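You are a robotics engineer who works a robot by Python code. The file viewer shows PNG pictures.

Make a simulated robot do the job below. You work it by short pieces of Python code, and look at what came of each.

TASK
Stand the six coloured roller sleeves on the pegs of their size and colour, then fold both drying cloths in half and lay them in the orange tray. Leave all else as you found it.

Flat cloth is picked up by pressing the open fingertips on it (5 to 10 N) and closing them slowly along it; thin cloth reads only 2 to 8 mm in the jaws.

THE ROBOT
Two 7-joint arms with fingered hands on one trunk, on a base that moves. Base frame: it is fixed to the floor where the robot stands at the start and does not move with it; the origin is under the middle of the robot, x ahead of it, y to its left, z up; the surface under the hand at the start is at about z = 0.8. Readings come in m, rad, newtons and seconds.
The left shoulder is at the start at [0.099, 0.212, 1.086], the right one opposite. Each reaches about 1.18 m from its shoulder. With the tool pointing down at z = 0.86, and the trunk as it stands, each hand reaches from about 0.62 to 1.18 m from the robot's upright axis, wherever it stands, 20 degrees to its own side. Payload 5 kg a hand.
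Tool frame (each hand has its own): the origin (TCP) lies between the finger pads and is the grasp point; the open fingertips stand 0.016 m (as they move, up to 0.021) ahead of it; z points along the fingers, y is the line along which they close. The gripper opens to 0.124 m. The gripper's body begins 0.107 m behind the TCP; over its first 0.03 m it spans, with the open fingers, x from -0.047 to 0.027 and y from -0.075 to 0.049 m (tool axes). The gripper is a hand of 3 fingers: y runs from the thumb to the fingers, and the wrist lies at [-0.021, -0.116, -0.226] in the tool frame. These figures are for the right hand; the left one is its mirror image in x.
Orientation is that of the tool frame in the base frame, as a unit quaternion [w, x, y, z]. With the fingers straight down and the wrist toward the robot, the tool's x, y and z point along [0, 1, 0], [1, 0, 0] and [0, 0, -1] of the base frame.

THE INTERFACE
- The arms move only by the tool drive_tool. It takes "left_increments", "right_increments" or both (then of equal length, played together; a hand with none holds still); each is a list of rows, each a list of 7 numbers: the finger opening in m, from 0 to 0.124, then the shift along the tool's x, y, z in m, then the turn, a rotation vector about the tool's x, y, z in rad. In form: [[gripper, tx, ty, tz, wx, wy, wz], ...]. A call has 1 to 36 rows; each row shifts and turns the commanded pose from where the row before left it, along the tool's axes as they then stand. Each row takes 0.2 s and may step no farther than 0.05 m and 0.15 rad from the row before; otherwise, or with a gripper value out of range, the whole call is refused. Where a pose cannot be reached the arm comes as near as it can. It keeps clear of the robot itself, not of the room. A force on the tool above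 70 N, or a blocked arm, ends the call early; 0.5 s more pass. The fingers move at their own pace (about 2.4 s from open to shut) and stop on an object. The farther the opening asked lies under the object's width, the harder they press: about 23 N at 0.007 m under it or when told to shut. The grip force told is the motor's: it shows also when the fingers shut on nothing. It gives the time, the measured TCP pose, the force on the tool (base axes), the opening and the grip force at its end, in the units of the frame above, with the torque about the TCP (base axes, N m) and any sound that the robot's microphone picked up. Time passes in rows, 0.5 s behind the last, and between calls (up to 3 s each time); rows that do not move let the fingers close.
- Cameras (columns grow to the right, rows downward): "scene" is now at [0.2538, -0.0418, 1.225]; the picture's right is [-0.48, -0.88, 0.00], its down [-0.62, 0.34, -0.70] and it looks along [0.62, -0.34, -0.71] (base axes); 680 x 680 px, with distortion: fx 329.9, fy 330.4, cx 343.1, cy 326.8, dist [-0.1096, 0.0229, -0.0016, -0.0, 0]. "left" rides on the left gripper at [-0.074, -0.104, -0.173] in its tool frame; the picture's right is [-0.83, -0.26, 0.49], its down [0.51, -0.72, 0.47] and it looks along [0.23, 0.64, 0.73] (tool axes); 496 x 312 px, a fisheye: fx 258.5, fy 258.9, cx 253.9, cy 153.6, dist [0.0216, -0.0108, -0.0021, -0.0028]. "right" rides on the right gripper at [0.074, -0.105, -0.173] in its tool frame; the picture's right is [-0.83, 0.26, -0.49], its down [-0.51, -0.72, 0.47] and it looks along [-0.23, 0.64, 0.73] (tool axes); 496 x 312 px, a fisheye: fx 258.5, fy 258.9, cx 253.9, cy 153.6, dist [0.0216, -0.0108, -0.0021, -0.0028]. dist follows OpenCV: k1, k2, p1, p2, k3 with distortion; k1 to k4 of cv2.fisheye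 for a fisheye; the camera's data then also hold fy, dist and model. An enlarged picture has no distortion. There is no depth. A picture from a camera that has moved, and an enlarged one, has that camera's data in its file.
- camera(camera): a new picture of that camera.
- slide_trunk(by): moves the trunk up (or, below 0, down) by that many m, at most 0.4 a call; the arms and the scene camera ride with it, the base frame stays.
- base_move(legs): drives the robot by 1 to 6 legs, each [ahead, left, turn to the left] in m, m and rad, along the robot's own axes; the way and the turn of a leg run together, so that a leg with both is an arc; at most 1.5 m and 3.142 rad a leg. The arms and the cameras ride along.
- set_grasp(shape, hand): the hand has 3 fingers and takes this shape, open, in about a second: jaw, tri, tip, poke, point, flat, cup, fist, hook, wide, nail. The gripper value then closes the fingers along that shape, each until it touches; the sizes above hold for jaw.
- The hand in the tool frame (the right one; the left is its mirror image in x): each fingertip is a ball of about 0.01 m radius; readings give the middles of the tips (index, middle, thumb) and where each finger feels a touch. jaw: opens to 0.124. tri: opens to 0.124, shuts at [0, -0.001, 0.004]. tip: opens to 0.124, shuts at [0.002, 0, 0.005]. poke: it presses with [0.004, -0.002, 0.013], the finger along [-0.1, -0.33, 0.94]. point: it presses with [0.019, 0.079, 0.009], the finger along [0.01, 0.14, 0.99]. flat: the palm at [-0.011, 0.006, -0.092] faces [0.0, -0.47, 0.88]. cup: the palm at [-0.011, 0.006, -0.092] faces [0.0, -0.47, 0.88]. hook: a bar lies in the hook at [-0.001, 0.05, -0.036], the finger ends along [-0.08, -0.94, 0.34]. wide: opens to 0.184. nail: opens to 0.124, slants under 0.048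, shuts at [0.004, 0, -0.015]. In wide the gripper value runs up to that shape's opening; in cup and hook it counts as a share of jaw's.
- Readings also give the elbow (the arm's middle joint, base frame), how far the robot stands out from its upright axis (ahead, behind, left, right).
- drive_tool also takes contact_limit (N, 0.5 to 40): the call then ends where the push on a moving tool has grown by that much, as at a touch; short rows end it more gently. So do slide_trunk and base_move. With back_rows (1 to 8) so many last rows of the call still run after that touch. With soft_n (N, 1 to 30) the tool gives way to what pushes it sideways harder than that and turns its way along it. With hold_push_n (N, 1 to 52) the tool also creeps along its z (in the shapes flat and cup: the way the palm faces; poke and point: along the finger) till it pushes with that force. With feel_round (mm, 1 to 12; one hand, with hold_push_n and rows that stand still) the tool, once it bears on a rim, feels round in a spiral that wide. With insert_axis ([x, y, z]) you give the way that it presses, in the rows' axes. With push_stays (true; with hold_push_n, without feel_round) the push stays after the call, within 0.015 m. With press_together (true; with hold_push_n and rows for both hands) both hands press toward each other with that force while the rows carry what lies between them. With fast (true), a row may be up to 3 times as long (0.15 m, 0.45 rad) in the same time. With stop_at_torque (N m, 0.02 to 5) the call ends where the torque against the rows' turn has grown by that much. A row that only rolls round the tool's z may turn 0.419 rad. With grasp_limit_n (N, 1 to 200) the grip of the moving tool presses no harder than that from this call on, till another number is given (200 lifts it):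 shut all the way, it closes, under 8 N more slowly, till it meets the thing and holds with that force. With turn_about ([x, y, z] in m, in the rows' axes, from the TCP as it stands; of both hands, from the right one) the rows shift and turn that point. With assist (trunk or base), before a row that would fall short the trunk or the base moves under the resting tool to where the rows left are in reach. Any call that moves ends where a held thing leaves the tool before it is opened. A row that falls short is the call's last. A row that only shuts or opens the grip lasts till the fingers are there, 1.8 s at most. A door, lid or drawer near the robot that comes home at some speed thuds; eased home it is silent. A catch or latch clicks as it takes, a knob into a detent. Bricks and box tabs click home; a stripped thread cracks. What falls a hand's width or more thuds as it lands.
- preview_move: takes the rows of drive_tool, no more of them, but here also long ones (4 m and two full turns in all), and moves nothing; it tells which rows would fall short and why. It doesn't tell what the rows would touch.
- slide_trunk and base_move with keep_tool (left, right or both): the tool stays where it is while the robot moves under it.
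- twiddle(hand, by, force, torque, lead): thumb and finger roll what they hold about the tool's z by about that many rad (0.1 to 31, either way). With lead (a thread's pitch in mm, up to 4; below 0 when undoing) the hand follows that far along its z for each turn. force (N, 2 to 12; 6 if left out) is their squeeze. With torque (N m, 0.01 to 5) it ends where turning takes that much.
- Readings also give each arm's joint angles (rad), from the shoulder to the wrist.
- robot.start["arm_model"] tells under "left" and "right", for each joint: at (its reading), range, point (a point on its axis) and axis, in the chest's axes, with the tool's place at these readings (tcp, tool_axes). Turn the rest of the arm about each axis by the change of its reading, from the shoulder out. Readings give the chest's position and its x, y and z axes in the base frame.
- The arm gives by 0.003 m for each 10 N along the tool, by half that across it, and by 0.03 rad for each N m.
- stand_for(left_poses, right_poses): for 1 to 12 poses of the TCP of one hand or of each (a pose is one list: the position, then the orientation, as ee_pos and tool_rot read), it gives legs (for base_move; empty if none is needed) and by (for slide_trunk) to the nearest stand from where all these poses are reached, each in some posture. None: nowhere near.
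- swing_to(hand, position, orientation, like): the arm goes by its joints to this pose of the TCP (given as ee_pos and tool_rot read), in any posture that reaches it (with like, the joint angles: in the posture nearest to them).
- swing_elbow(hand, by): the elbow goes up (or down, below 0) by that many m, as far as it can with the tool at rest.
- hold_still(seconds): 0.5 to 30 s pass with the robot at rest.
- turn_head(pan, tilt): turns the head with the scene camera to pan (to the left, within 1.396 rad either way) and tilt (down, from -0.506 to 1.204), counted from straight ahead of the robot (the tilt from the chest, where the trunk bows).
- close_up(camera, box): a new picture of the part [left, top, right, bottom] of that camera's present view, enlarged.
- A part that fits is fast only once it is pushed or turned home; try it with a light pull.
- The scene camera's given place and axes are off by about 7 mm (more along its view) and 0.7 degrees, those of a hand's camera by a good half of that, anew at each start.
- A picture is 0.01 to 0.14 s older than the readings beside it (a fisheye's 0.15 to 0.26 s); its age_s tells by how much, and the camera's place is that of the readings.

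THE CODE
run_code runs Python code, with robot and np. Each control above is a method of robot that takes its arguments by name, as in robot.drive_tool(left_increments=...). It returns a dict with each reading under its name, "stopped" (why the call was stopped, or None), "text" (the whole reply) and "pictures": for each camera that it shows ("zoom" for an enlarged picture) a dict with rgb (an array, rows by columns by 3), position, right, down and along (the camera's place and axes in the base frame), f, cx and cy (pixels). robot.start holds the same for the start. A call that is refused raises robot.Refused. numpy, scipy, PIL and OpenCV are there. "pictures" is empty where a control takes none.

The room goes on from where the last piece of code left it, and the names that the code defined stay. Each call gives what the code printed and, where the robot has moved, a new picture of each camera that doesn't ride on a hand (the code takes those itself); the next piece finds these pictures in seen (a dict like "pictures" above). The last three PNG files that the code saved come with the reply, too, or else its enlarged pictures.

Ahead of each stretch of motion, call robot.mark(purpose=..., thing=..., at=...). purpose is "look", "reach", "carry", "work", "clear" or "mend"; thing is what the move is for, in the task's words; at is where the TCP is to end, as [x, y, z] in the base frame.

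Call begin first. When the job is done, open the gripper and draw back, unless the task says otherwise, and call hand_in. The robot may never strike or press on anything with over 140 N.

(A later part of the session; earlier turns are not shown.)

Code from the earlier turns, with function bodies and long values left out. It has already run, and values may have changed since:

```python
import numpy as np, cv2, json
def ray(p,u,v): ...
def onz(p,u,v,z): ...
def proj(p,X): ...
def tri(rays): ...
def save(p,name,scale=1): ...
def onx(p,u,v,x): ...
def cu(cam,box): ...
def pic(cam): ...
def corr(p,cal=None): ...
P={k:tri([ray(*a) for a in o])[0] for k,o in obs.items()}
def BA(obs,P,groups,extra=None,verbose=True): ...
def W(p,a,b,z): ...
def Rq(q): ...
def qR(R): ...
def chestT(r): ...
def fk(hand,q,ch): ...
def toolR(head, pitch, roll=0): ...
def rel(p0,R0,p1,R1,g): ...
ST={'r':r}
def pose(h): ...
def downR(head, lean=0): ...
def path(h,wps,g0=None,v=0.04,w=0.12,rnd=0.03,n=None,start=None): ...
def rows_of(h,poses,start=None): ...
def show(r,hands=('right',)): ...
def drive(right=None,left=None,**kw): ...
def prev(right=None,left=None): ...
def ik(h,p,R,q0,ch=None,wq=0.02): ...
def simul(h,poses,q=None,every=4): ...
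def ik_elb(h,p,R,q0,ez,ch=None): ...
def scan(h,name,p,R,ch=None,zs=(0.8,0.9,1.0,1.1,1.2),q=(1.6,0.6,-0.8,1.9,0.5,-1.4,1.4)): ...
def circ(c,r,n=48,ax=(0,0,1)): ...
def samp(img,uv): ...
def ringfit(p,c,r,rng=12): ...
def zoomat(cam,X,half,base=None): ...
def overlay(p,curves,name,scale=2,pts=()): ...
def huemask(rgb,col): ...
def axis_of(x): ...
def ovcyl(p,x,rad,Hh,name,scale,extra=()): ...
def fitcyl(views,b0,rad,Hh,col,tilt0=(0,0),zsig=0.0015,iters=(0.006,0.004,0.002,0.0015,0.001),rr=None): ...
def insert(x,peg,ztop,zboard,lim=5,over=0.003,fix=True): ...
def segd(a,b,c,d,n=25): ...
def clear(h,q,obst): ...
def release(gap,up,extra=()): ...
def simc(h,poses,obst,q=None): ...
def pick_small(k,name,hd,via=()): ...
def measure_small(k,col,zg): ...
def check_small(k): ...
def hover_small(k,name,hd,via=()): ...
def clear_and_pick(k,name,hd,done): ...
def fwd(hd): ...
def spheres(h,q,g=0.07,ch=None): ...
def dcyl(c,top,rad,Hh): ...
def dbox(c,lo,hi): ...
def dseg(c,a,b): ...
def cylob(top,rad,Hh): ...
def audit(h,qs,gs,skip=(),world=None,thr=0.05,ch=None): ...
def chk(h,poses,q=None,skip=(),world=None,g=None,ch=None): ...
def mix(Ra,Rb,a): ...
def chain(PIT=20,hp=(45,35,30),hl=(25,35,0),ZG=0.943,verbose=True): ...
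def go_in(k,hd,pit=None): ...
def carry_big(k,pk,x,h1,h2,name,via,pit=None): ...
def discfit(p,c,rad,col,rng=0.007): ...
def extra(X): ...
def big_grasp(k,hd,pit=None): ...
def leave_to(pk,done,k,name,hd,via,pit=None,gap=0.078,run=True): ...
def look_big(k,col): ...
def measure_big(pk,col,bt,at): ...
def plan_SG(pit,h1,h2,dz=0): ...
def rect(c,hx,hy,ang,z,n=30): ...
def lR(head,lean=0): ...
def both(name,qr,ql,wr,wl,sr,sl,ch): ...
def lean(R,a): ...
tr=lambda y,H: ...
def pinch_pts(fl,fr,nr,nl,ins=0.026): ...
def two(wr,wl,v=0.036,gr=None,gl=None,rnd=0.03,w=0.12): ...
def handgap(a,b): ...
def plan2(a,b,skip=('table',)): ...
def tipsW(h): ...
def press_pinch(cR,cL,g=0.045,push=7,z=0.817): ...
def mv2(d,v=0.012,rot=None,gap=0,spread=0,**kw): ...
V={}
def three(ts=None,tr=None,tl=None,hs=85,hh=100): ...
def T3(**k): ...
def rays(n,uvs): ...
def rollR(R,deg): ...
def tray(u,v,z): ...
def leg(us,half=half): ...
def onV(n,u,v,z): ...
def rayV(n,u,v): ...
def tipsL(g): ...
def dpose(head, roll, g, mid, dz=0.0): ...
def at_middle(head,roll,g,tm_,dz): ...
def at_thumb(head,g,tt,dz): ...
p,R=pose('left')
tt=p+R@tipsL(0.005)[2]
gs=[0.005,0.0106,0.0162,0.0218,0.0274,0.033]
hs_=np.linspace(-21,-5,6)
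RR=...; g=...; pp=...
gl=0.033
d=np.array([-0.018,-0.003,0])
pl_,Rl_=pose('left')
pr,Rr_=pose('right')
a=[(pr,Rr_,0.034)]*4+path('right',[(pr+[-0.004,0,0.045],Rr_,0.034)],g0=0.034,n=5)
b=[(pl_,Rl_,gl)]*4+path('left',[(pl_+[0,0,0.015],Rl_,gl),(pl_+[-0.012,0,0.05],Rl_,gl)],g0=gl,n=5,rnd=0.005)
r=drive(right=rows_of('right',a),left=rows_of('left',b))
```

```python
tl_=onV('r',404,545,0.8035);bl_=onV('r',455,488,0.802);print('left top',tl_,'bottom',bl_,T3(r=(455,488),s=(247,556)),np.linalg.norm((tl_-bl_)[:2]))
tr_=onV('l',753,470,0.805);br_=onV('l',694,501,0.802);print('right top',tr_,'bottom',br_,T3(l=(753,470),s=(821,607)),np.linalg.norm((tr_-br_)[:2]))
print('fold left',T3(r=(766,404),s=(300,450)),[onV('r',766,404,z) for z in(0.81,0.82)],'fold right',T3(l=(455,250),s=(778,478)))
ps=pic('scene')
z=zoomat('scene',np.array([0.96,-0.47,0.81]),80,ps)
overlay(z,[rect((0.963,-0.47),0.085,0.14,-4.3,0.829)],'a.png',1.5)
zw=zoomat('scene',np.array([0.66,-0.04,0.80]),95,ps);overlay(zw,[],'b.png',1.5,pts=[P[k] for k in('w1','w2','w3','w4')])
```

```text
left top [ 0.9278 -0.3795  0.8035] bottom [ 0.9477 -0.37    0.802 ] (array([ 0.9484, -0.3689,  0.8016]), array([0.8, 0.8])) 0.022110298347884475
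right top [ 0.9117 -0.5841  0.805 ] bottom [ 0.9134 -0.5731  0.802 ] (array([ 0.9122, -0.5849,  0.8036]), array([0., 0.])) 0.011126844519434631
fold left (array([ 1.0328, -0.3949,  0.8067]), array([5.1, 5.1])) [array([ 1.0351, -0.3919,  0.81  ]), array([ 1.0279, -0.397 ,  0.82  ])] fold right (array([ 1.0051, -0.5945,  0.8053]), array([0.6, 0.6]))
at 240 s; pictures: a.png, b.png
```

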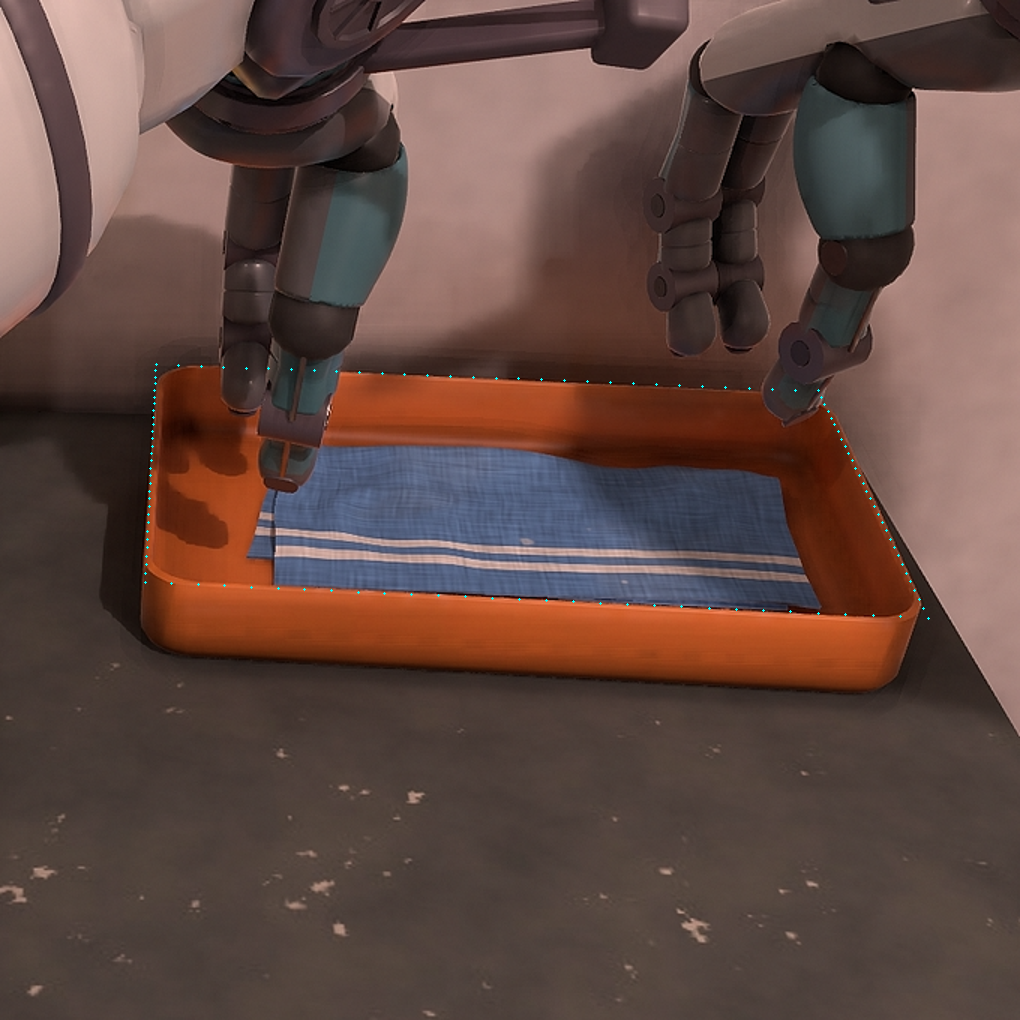

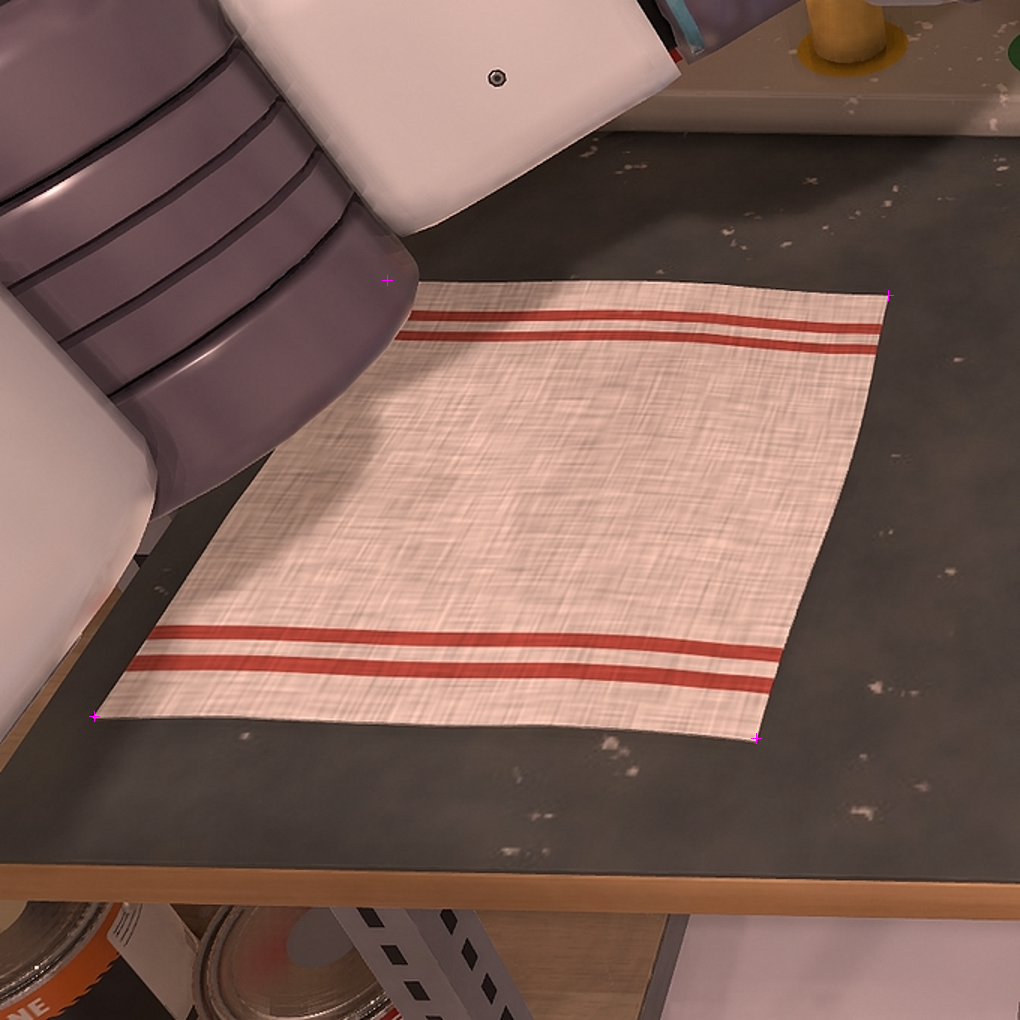

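```python
TC=np.array([0.963,-0.470]);TA=-4.3
ex_=np.array([np.cos(np.radians(TA)),np.sin(np.radians(TA))]);ey_=np.array([-ex_[1],ex_[0]])
mR,mL=pinch_pts('w1','w2','w3','w4',0.024);ax=np.degrees(np.arctan2(*(mL-mR)[::-1]))-90;print(mR,mL,ax)
fw=np.array([np.cos(np.radians(ax)),np.sin(np.radians(ax))])
WR=rollR(downR(ax+7),6);WL=rollR(downR(ax-7),-5)
gW=0.06
pR=np.array([*(mR+0.002*fw),0.832]);pL=np.array([*(mL+0.002*fw),0.832])
pr,Rr_=pose('right');pl_,Rl_=pose('left')
wr=[(np.array([0.86,-0.52,0.895]),mix(Rr_,WR,0.1),0.045),(np.array([0.73,-0.33,0.895]),mix(Rr_,WR,0.5),gW),(pR+[0,-0.03,0.04],WR,gW),(pR,WR,gW)]
wl=[(np.array([0.82,-0.335,0.895]),mix(Rl_,WL,0.3),0.04),(np.array([0.70,-0.15,0.895]),WL,gW),(pL+[0,-0.025,0.04],WL,gW),(pL,WL,gW)]
a,b=two(wr,wl,v=0.036,gr=0.036,gl=0.033,rnd=0.05)
print(len(a));plan2(a,b)
print(handgap([(pR+[0,0.005,0],WR,0)],[(pL-[0,0.005,0],WL,0)]))
```

```text
[ 0.666  -0.1173] [0.6721 0.0433] -2.182519372441547
19
  near: {'wall': (0.024, 'mcp', 0)} | joint margin 0.44 j4 | max step 0.12 | q [ 2.33  0.3  -1.77  1.99  0.95 -1.33  1.76] elb [ 0.56 -0.61  1.14]
  near: {'rack': (0.019, 'palm', 19)} | joint margin 0.32 j4 | max step 0.12 | q [ 1.58  1.33 -0.95  2.16  1.13 -1.09  0.72] elb [0.23 0.39 1.02]
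  between hands (0.017, 'cam', 'cam', 18)
every row is in reach
left fingertips at the last pose, as now bent (base frame): [[0.699, 0.03, 0.828], [0.703, 0.054, 0.825], [0.648, 0.047, 0.828]]
right fingertips at the last pose, as now bent (base frame): [[0.693, -0.106, 0.83], [0.695, -0.131, 0.826], [0.639, -0.12, 0.83]]
  between hands (0.007, 'cam', 'cam', 0)
None
at 240 s; pictures: scene
```

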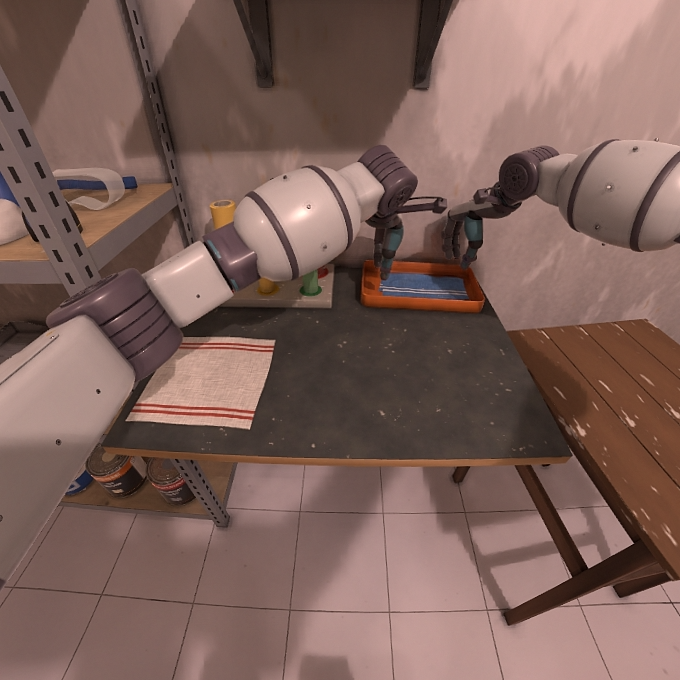

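```python
WR=rollR(downR(ax+8),6);WL=rollR(downR(ax-8.5),-4.5)
wr=[(np.array([0.86,-0.52,0.895]),mix(Rr_,WR,0.1),0.045),(np.array([0.73,-0.33,0.895]),mix(Rr_,WR,0.5),gW),(pR+[0,-0.03,0.04],WR,gW),(pR,WR,gW)]
wl=[(np.array([0.82,-0.335,0.895]),mix(Rl_,WL,0.3),0.04),(np.array([0.70,-0.15,0.895]),WL,gW),(pL+[0,-0.025,0.04],WL,gW),(pL,WL,gW)]
a,b=two(wr,wl,v=0.033,gr=0.034,gl=0.033,rnd=0.05)
robot.mark(purpose="reach",thing="white drying cloth",at=np.round(pL,3).tolist())
r=drive(right=rows_of('right',a),left=rows_of('left',b))
print(pR,pL,np.round(tipsW('right'),4),np.round(tipsW('left'),4))
V['s']=zoomat('scene',np.array([0.67,-0.04,0.82]),105);V['r']=pic('right');V['l']=pic('left')
for n,f,s in(('s','a.png',1.5),('r','b.png',2),('l','c.png',2)): overlay(V[n],[],f,s,pts=[P[k] for k in('w1','w2','w3','w4')])
```

```text
t 244.0 stopped: None
right pos [0.6686, -0.1147, 0.8343] rot [-0.039, 0.669, 0.741, 0.034] F [0.1, 0.6, -0.4] gap 0.0586 grip 0.1 elbow [0.5607, -0.6077, 1.1471] q [2.356, 0.302, -1.792, 1.99, 0.965, -1.307, 1.759]
left pos [0.6729, 0.0429, 0.831] rot [0.024, 0.769, 0.638, -0.031] F [-0.6, -0.3, -0.4] gap 0.0578 grip 0.1 elbow [0.2323, 0.3896, 1.0221] q [1.581, 1.332, -0.949, 2.154, 1.14, -1.091, 0.684]
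   left joints allow a turn about the tool's z of : [3.665, -2.269]
   right joints allow a turn about the tool's z of : [1.571, -4.189]
[ 0.668  -0.1174  0.832 ] [0.6741 0.0432 0.832 ] [[ 0.7064 -0.1014  0.8308]
 [ 0.7085 -0.1257  0.8271]
 [ 0.6286 -0.1188  0.8303]] [[0.7091 0.0276 0.8265]
 [0.7156 0.0509 0.824 ]
 [0.6329 0.0496 0.8276]]
at 244 s; pictures: scene, a.png, b.png, c.png
```

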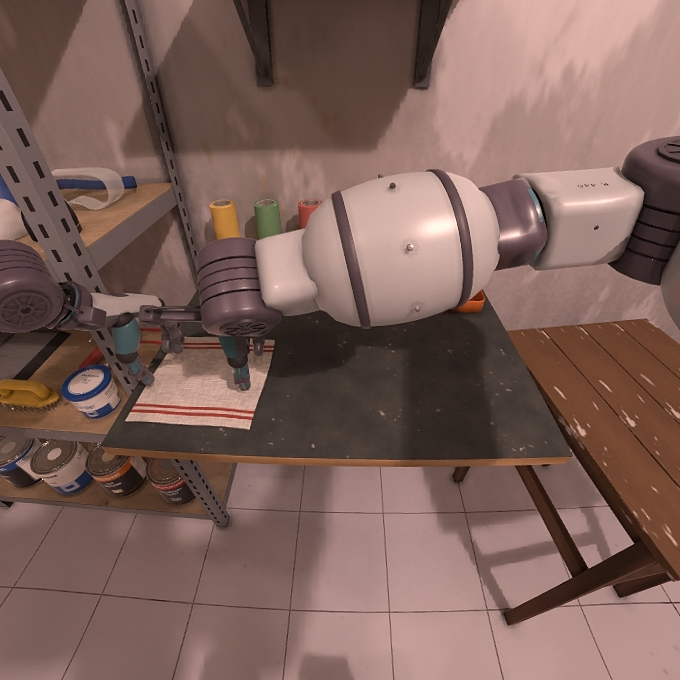

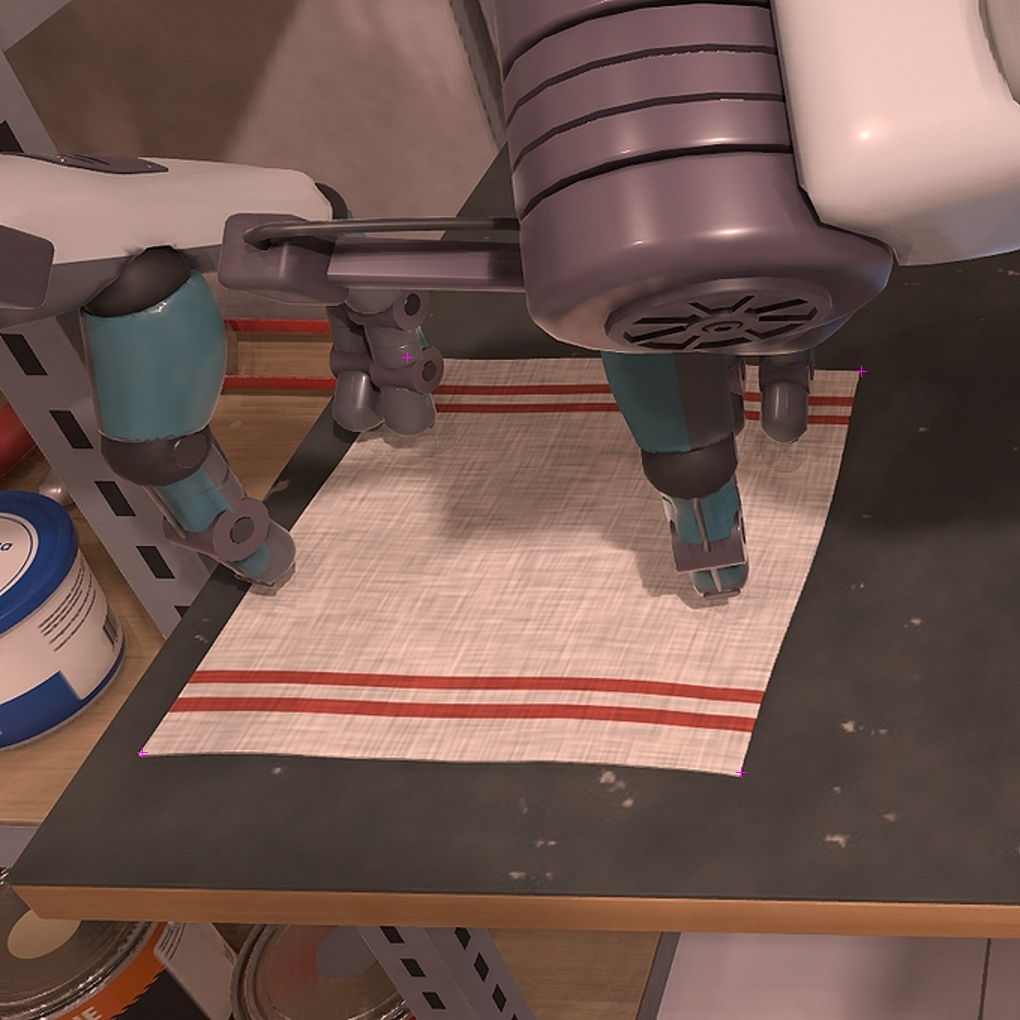

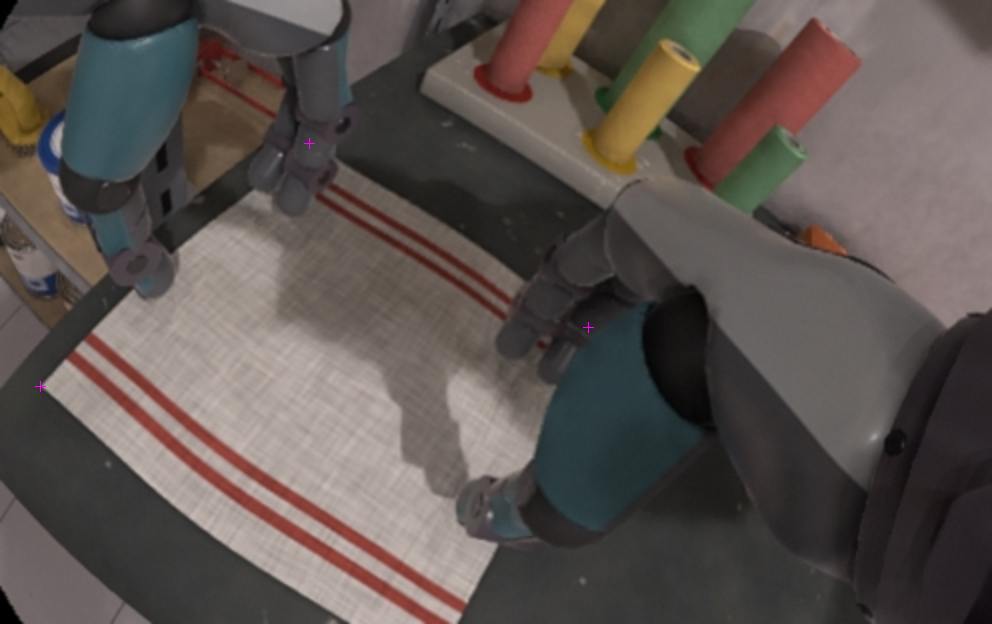

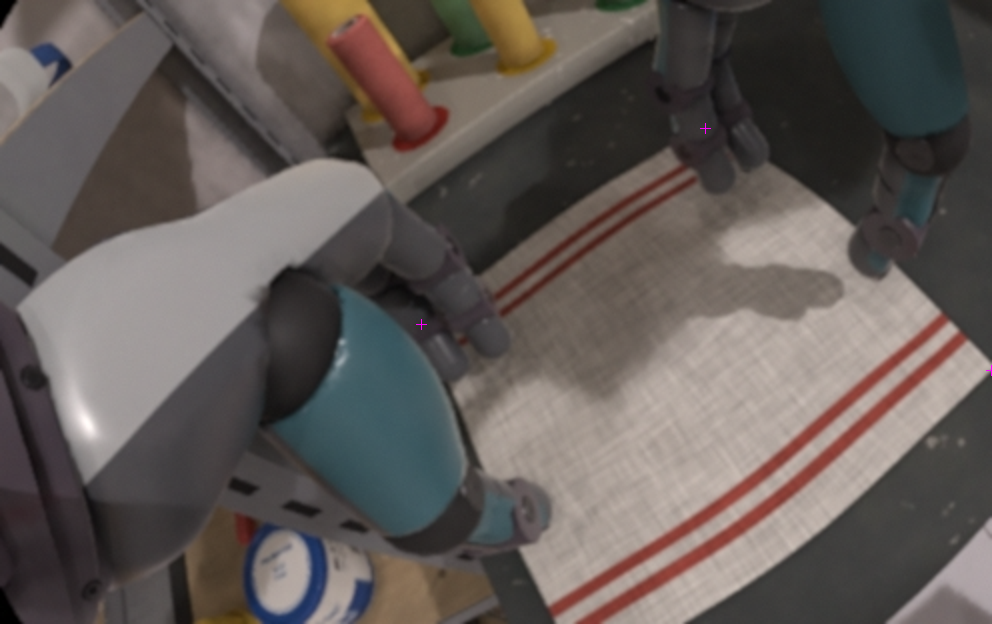

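```python
a,b=two([(np.array([pR[0],pR[1],0.8215]),WR,gW)],[(np.array([pL[0],pL[1],0.8215]),WL,gW)],v=0.006,gr=gW,gl=gW)
a=path('right',[(np.array([pR[0],pR[1]-0.0005,0.8215]),WR,gW)],g0=gW,n=3);b=path('left',[(np.array([pL[0],pL[1]+0.0005,0.8215]),WL,gW)],g0=gW,n=3)
robot.mark(purpose="reach",thing="white drying cloth",at=[0.674,0.043,0.816])
r=drive(right=rows_of('right',a),left=rows_of('left',b))
still=[[gW,0,0,0,0,0,0]]*6
r=drive(right=still,left=still,hold_push_n=8)
print(np.round(tipsW('right'),4),np.round(tipsW('left'),4))
for h in('right','left'):
    p,R=pose(h);print(h,[None if t is None else np.round(p+R@np.array(t),4) for t in r.get(h+'_touch',[])])
```

```text
t 245.1 stopped: None
right pos [0.6663, -0.1203, 0.82] rot [-0.039, 0.669, 0.741, 0.034] F [1.1, 0.4, 0.9] gap 0.0586 grip 0.0 elbow [0.5594, -0.6103, 1.1411] q [2.335, 0.311, -1.803, 1.997, 0.935, -1.302, 1.766]
left pos [0.6756, 0.0438, 0.8224] rot [0.024, 0.769, 0.638, -0.031] F [-0.3, 0.0, 0.6] gap 0.0578 grip 0.1 elbow [0.2294, 0.3864, 1.0183] q [1.567, 1.33, -0.955, 2.149, 1.124, -1.077, 0.684]
   left joints allow a turn about the tool's z of : [3.665, -2.269]
   right joints allow a turn about the tool's z of : [1.571, -1.047]
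t 246.8 stopped: None
right pos [0.6666, -0.1207, 0.8181] rot [-0.033, 0.67, 0.74, 0.038] F [-0.3, -2.2, 7.9] gap 0.0591 grip 0.1 elbow [0.5612, -0.6081, 1.1393] q [2.33, 0.305, -1.806, 1.995, 0.92, -1.309, 1.773]
left pos [0.6759, 0.0448, 0.8171] rot [0.026, 0.77, 0.637, -0.025] F [1.0, 0.5, 5.6] gap 0.0592 grip 0.2 elbow [0.2296, 0.3863, 1.0184] q [1.553, 1.328, -0.958, 2.149, 1.1, -1.061, 0.695]
   left_mean force : [0.75, 0.95, 4.49]
   right_mean force : [0.0, -2.2, 5.88]
   right_touch : [None, [-0.0218, 0.0358, 0.0155], None]
   left joints allow a turn about the tool's z of : [3.665, -2.269]
   right joints allow a turn about the tool's z of : [1.571, -1.047]
[[ 0.7045 -0.1075  0.8151]
 [ 0.7066 -0.1319  0.8115]
 [ 0.6266 -0.1246  0.8135]] [[0.7121 0.0294 0.813 ]
 [0.7175 0.0529 0.8126]
 [0.636  0.0516 0.8132]]
right [None, array([ 0.7044, -0.1372,  0.8009]), None]
left []
at 247 s; pictures: scene
```

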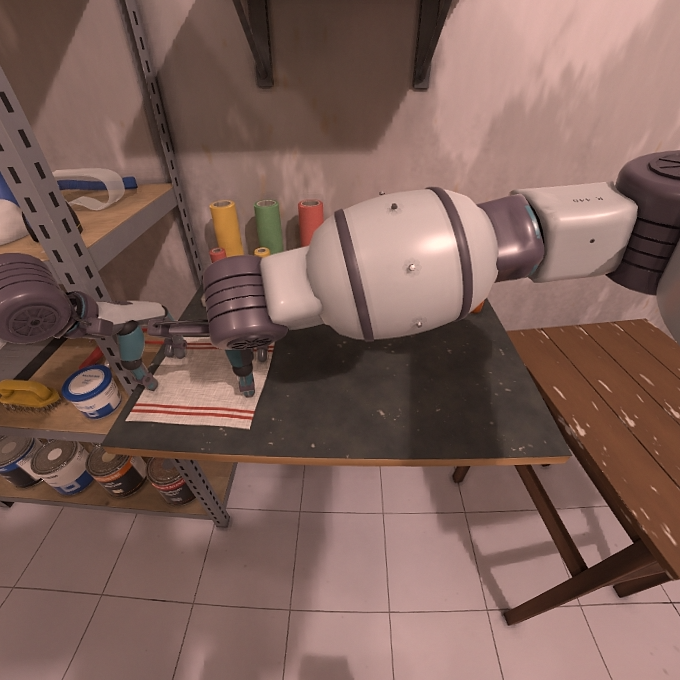

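```python
r=ST['r']
for h in('right','left'):
    F=np.array(r[h+'_wrist_force']);T=np.array(r[h+'_ft_torque']);print(h,F,T,'centre of pressure dx,dy',(-T[1]-0.016*F[0])/F[2],(T[0]-0.016*F[1])/F[2],r[h+'_fingertips'])
three(ts=np.array([0.67,-0.04,0.81]),tr=np.array([0.675,0.045,0.805]),tl=np.array([0.667,-0.12,0.805]),hs=90,hh=70)
```

```text
right [-0.3 -2.2  7.9] [-0.19 -0.3  -0.11] centre of pressure dx,dy 0.03858227848101266 -0.01959493670886076 [[0.009, 0.039, 0.0044], [-0.0157, 0.0386, 0.0055], [-0.0004, -0.0402, 0.0041]]
left [1.  0.5 5.6] [ 0.08 -0.2   0.05] centre of pressure dx,dy 0.032857142857142856 0.012857142857142859 [[-0.008, 0.0384, 0.005], [0.016, 0.0393, 0.0037], [-0.0005, -0.0405, 0.0036]]
at 247 s; pictures: a.png, b.png, c.png
```

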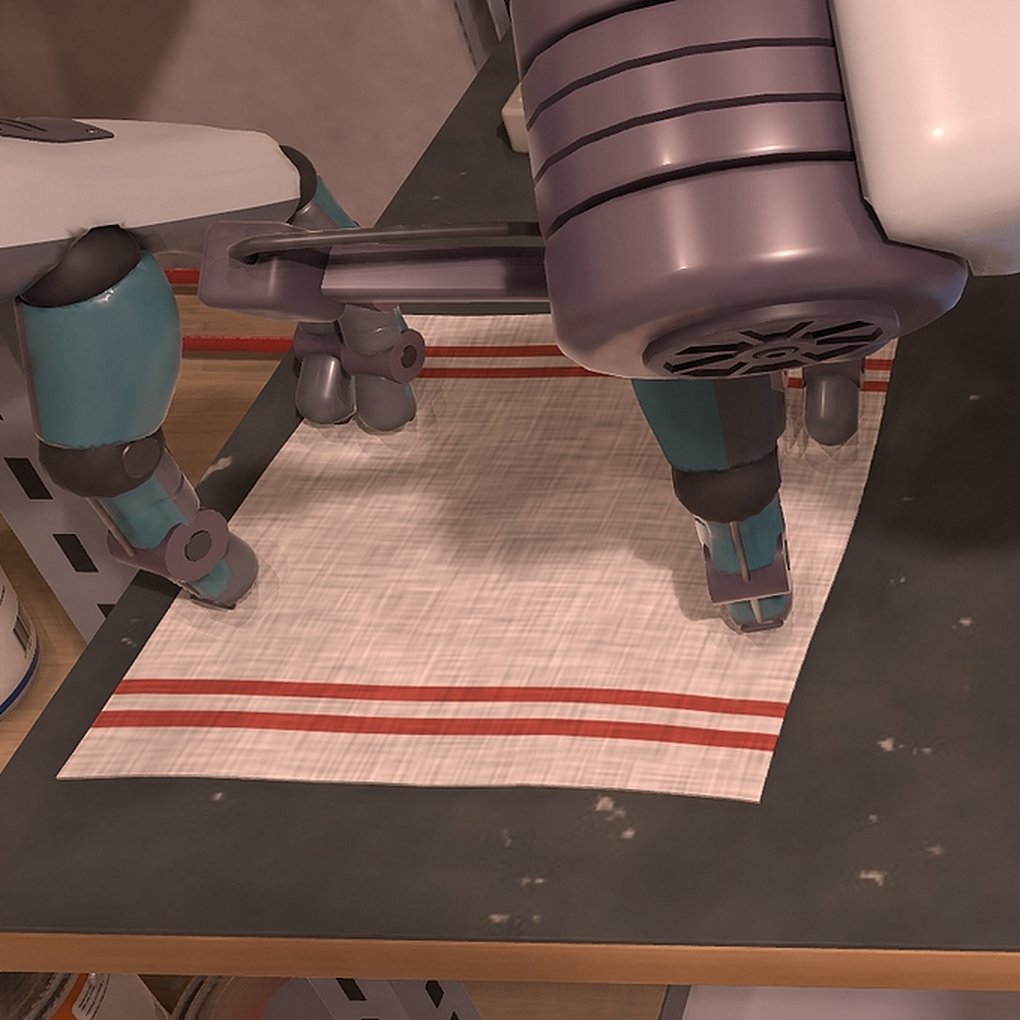

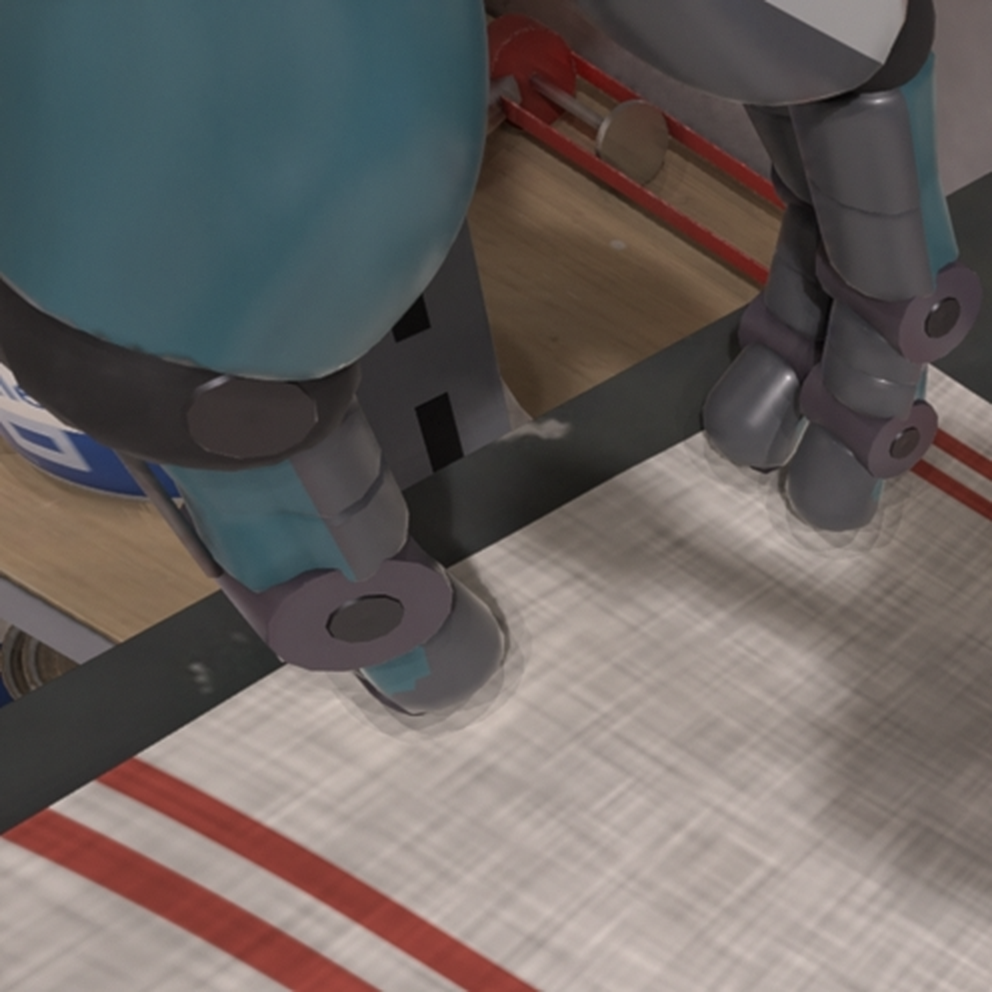

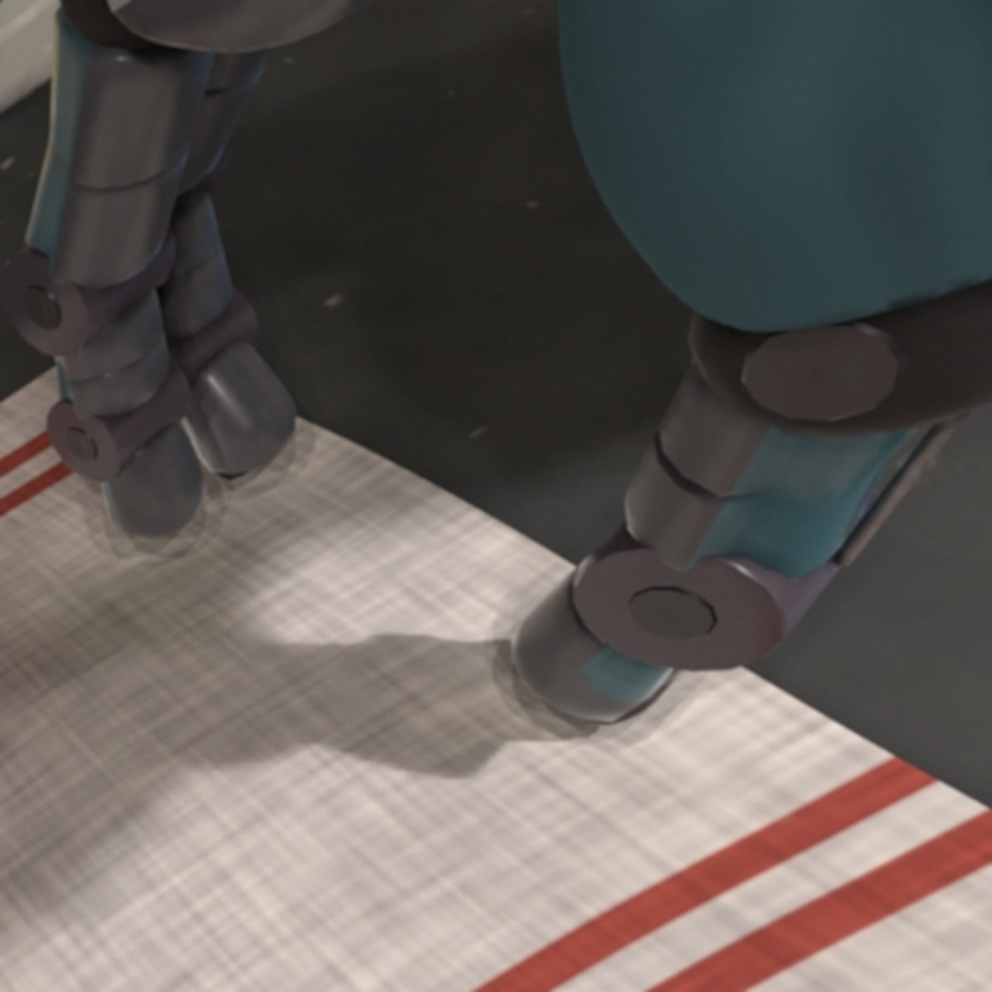

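```python
def cop():
    r=ST['r']
    for h in('right','left'):
        F=np.array(r[h+'_wrist_force']);T=np.array(r[h+'_ft_torque']);print(h,F,T,'cop',round((-T[1]-0.016*F[0])/F[2],3),round((T[0]-0.016*F[1])/F[2],3),np.round(tipsW(h),4).tolist())
ra=[[gW,0,0,0,-np.radians(1.5)/2,0,0]]*2+[[gW,0,0,0,0,0,0]]*3
rb=[[gW,0,0,0,-np.radians(0.9)/2,0,0]]*2+[[gW,0,0,0,0,0,0]]*3
r=drive(right=ra,left=rb,hold_push_n=8);cop()
```

```text
t 248.3 stopped: None
right pos [0.6666, -0.12, 0.8172] rot [-0.031, 0.67, 0.74, 0.048] F [-0.7, -1.2, 7.5] gap 0.0603 grip 0.0 elbow [0.5621, -0.6084, 1.1372] q [2.325, 0.309, -1.808, 2.009, 0.89, -1.312, 1.794]
left pos [0.6752, 0.0448, 0.8179] rot [0.034, 0.769, 0.638, -0.019] F [1.2, 1.8, 8.3] gap 0.0585 grip 0.0 elbow [0.2237, 0.3893, 1.0172] q [1.546, 1.337, -0.956, 2.159, 1.082, -1.044, 0.707]
   left_mean force : [0.32, 2.89, 8.56]
   right_mean force : [-0.84, -1.19, 7.77]
   left joints allow a turn about the tool's z of : [3.665, -2.269]
   right joints allow a turn about the tool's z of : [1.571, -1.047]
right [-0.7 -1.2  7.5] [-0.06  0.17  0.06] cop -0.021 -0.005 [[0.7046, -0.1068, 0.815], [0.708, -0.1308, 0.8116], [0.6259, -0.1236, 0.8122]]
left [1.2 1.8 8.3] [ 0.16 -0.13 -0.03] cop 0.013 0.016 [[0.7115, 0.0295, 0.8146], [0.7161, 0.052, 0.8129], [0.6354, 0.0515, 0.8132]]
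at 248 s; pictures: scene
```

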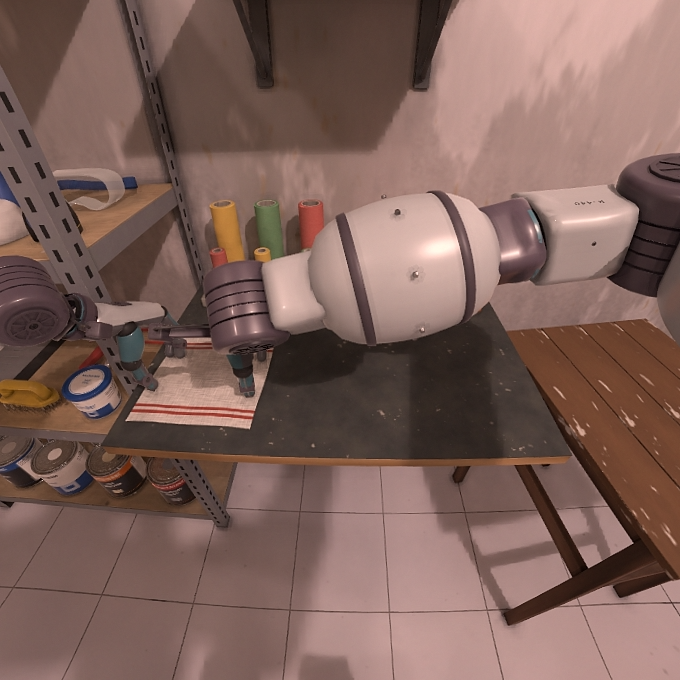

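```python
robot.mark(purpose="work",thing="white drying cloth",at=[0.675,0.041,0.817])
ra=[[0,0.0007,0,0,-np.radians(0.22),0,0]]*6+[[0,0,0,0,0,0,0]]*2
rb=[[0,-0.0007,0,0,-np.radians(0.33),0,0]]*6+[[0,0,0,0,0,0,0]]*2
r=drive(right=ra,left=rb,hold_push_n=8);cop()
three(ts=np.array([0.67,-0.04,0.81]),tr=np.array([0.675,0.03,0.81]),tl=np.array([0.667,-0.10,0.81]),hs=90,hh=100)
```

```text
t 250.4 stopped: None
right pos [0.6663, -0.1174, 0.8169] rot [-0.023, 0.668, 0.742, 0.051] F [0.6, -2.7, 7.6] gap 0.0269 grip 0.0 elbow [0.56, -0.6086, 1.1346] q [2.325, 0.298, -1.81, 2.011, 0.873, -1.323, 1.798]
left pos [0.6726, 0.0389, 0.8183] rot [0.041, 0.768, 0.639, -0.016] F [0.2, 3.6, 6.1] gap 0.0397 grip 0.0 elbow [0.2239, 0.3901, 1.0155] q [1.536, 1.344, -0.953, 2.175, 1.063, -1.026, 0.728]
   left_mean force : [-0.89, 3.36, 7.62]
   right_mean force : [0.95, -2.96, 7.73]
   left joints allow a turn about the tool's z of : [3.665, -2.094]
   right joints allow a turn about the tool's z of : [1.571, -1.047]
right [ 0.6 -2.7  7.6] [-0.07  0.31  0.1 ] cop -0.042 -0.004 [[0.6733, -0.1072, 0.8142], [0.6851, -0.1314, 0.8109], [0.6266, -0.1233, 0.812]]
left [0.2 3.6 6.1] [ 0.13  0.25 -0.1 ] cop -0.042 0.012 [[0.6821, 0.0288, 0.8143], [0.7131, 0.0473, 0.8145], [0.6356, 0.048, 0.8129]]
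at 251 s; pictures: scene, a.png, b.png, c.png
```

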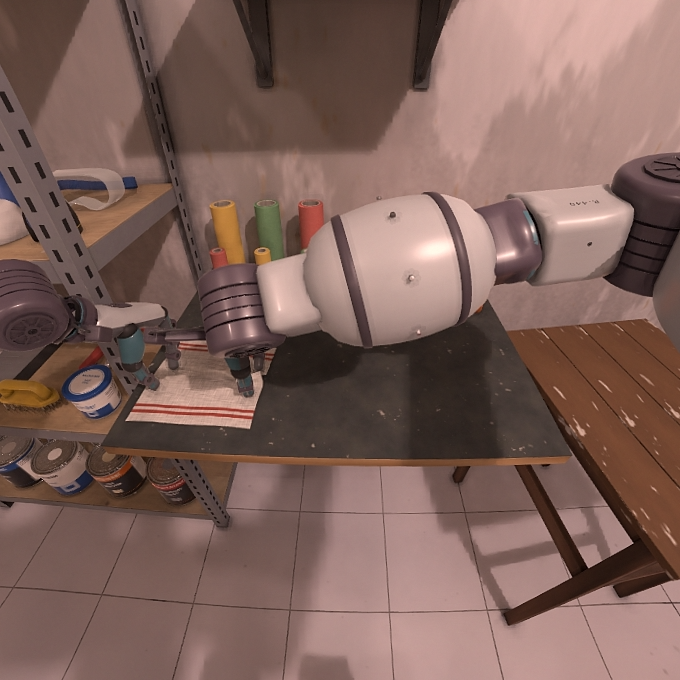

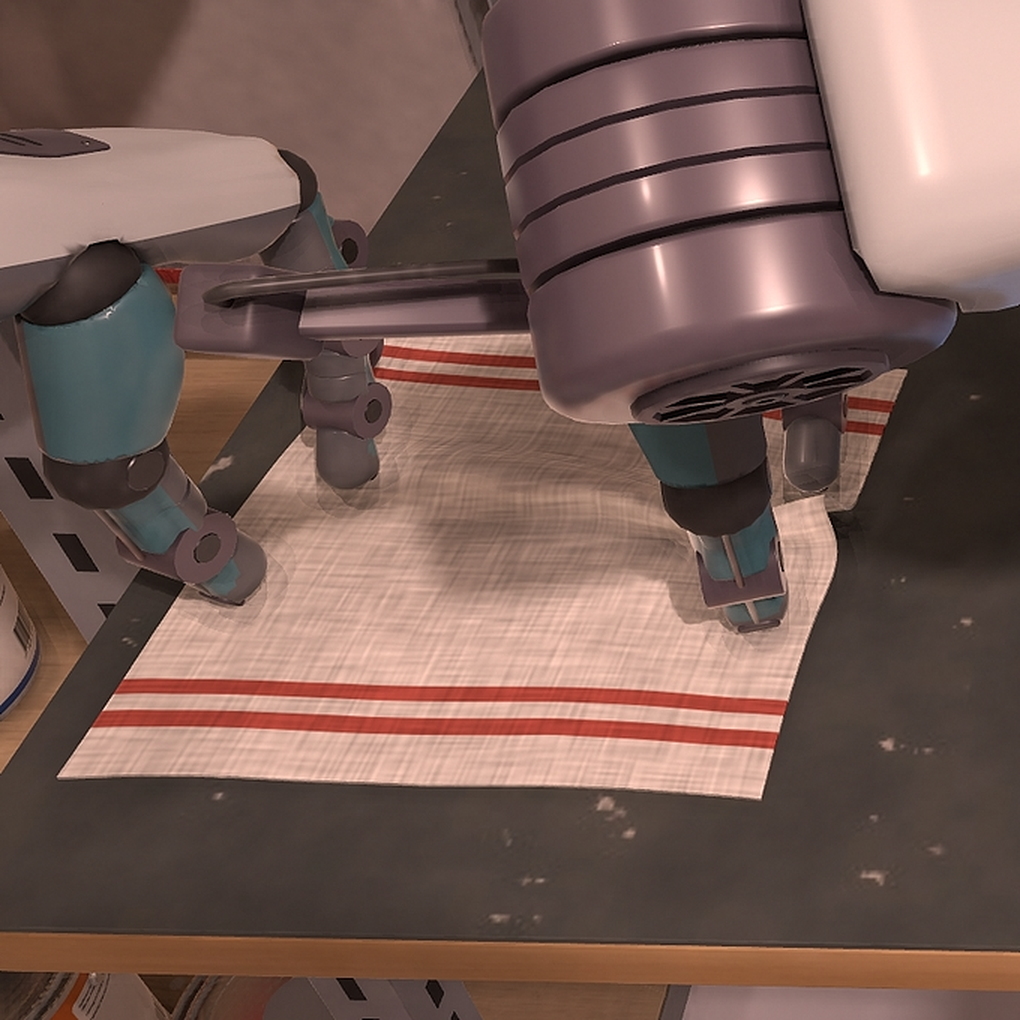

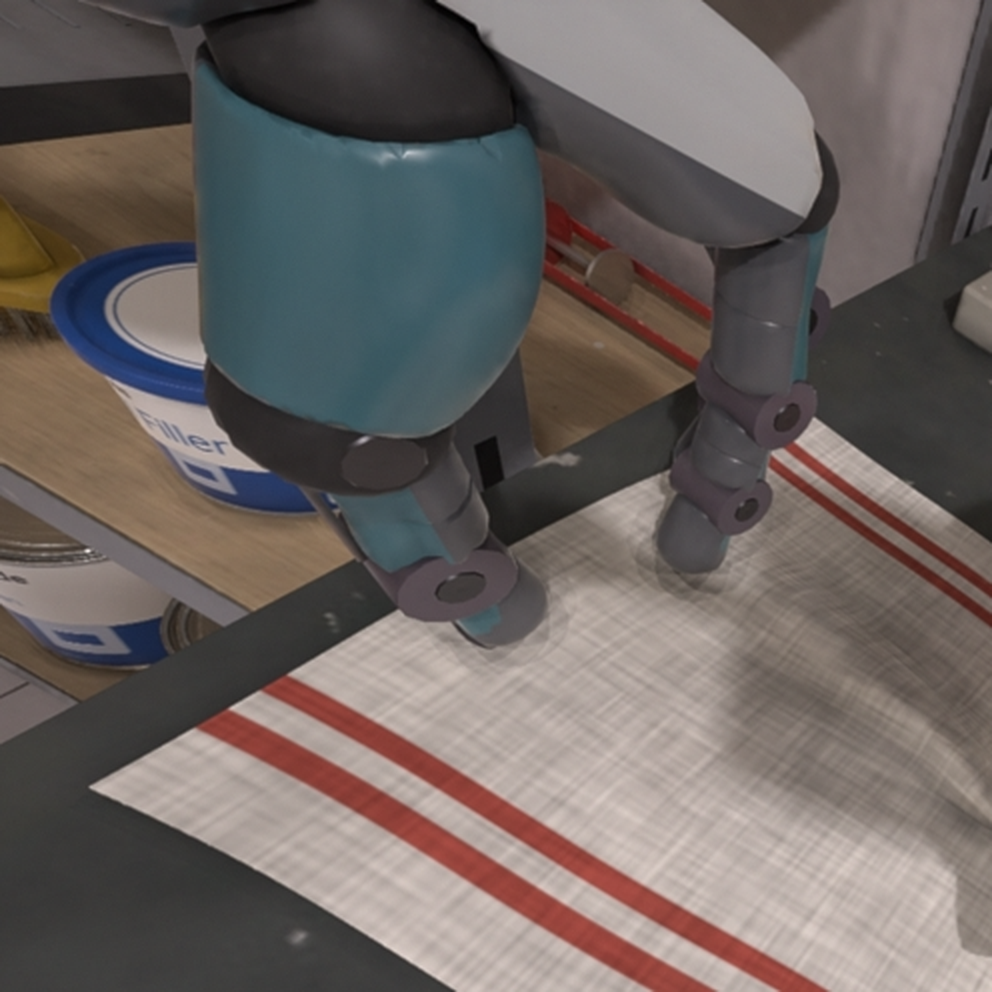

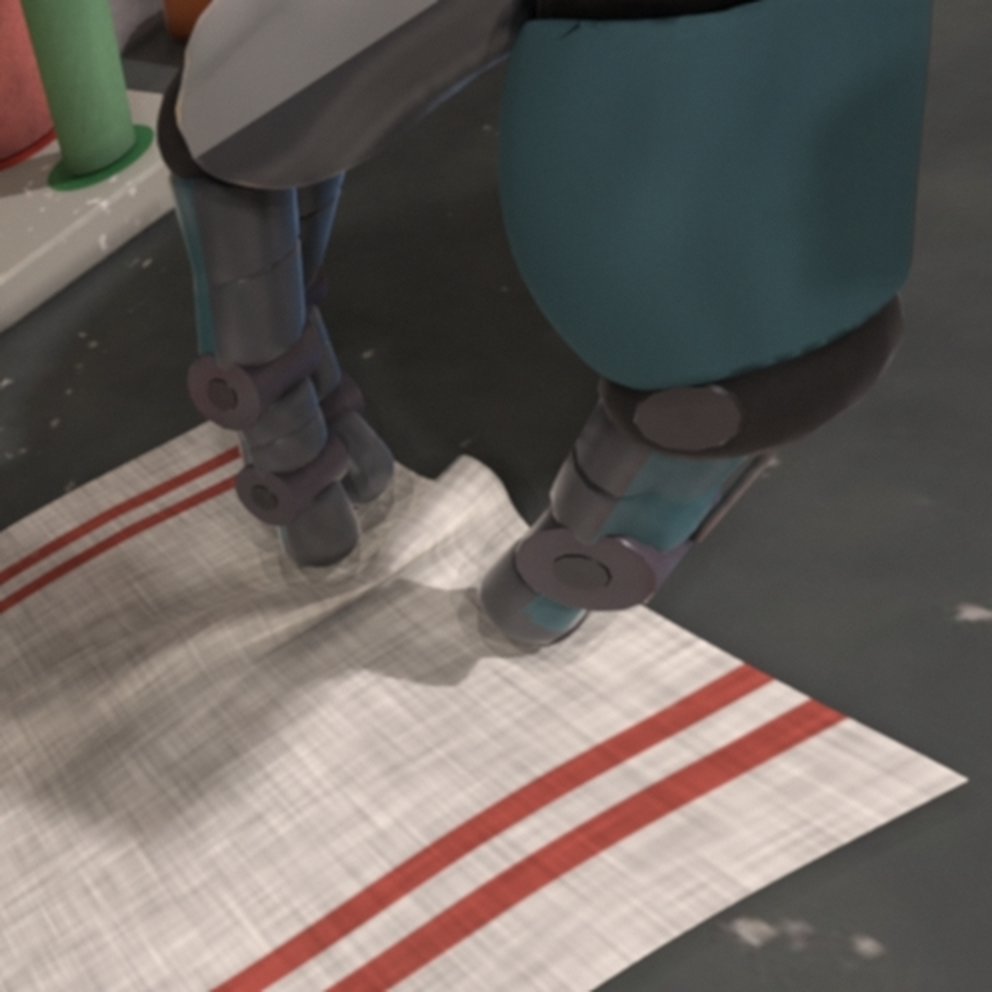

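```python
r=robot.hold_still(seconds=0.5);ST['r']=r;show(r,['right','left']);cop();print(r['right_fingertips'],r['left_fingertips'])
three(ts=np.array([0.67,-0.04,0.81]),tr=np.array([0.675,0.03,0.81]),tl=np.array([0.667,-0.10,0.81]),hs=90,hh=100)
```

```text
t 251.1 stopped: None
right pos [0.6647, -0.114, 0.8146] rot [-0.024, 0.669, 0.741, 0.052] F [-3.8, 0.9, 4.0] gap 0.0113 grip 23.4 elbow [0.5602, -0.6027, 1.1298] q [2.321, 0.298, -1.81, 2.011, 0.873, -1.321, 1.803]
left pos [0.6726, 0.0404, 0.8175] rot [0.042, 0.767, 0.64, -0.017] F [-1.2, 0.7, 2.2] gap 0.0298 grip 22.9 elbow [0.2239, 0.3901, 1.0155] q [1.534, 1.344, -0.955, 2.176, 1.061, -1.026, 0.731]
   left_mean force : [-1.27, 2.85, 6.41]
   right_mean force : [-2.36, -1.61, 6.08]
right [-3.8  0.9  4. ] [ 0.01  0.12 -0.03] cop -0.015 -0.001 [[0.6604, -0.1059, 0.8131], [0.6725, -0.1274, 0.8121], [0.6431, -0.1168, 0.8111]]
left [-1.2  0.7  2.2] [ 0.01  0.1  -0.04] cop -0.037 -0.001 [[0.6696, 0.0322, 0.8149], [0.7085, 0.0496, 0.8133], [0.6458, 0.0463, 0.8133]]
[[0.0083, -0.0035, 0.0022], [-0.0143, 0.0063, 0.0013], [-0.0009, -0.0219, 0.0024]] [[-0.0084, -0.0016, 0.0032], [0.0158, 0.0335, 0.0044], [0.0013, -0.0276, 0.0029]]
at 251 s; pictures: scene, a.png, b.png, c.png
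```

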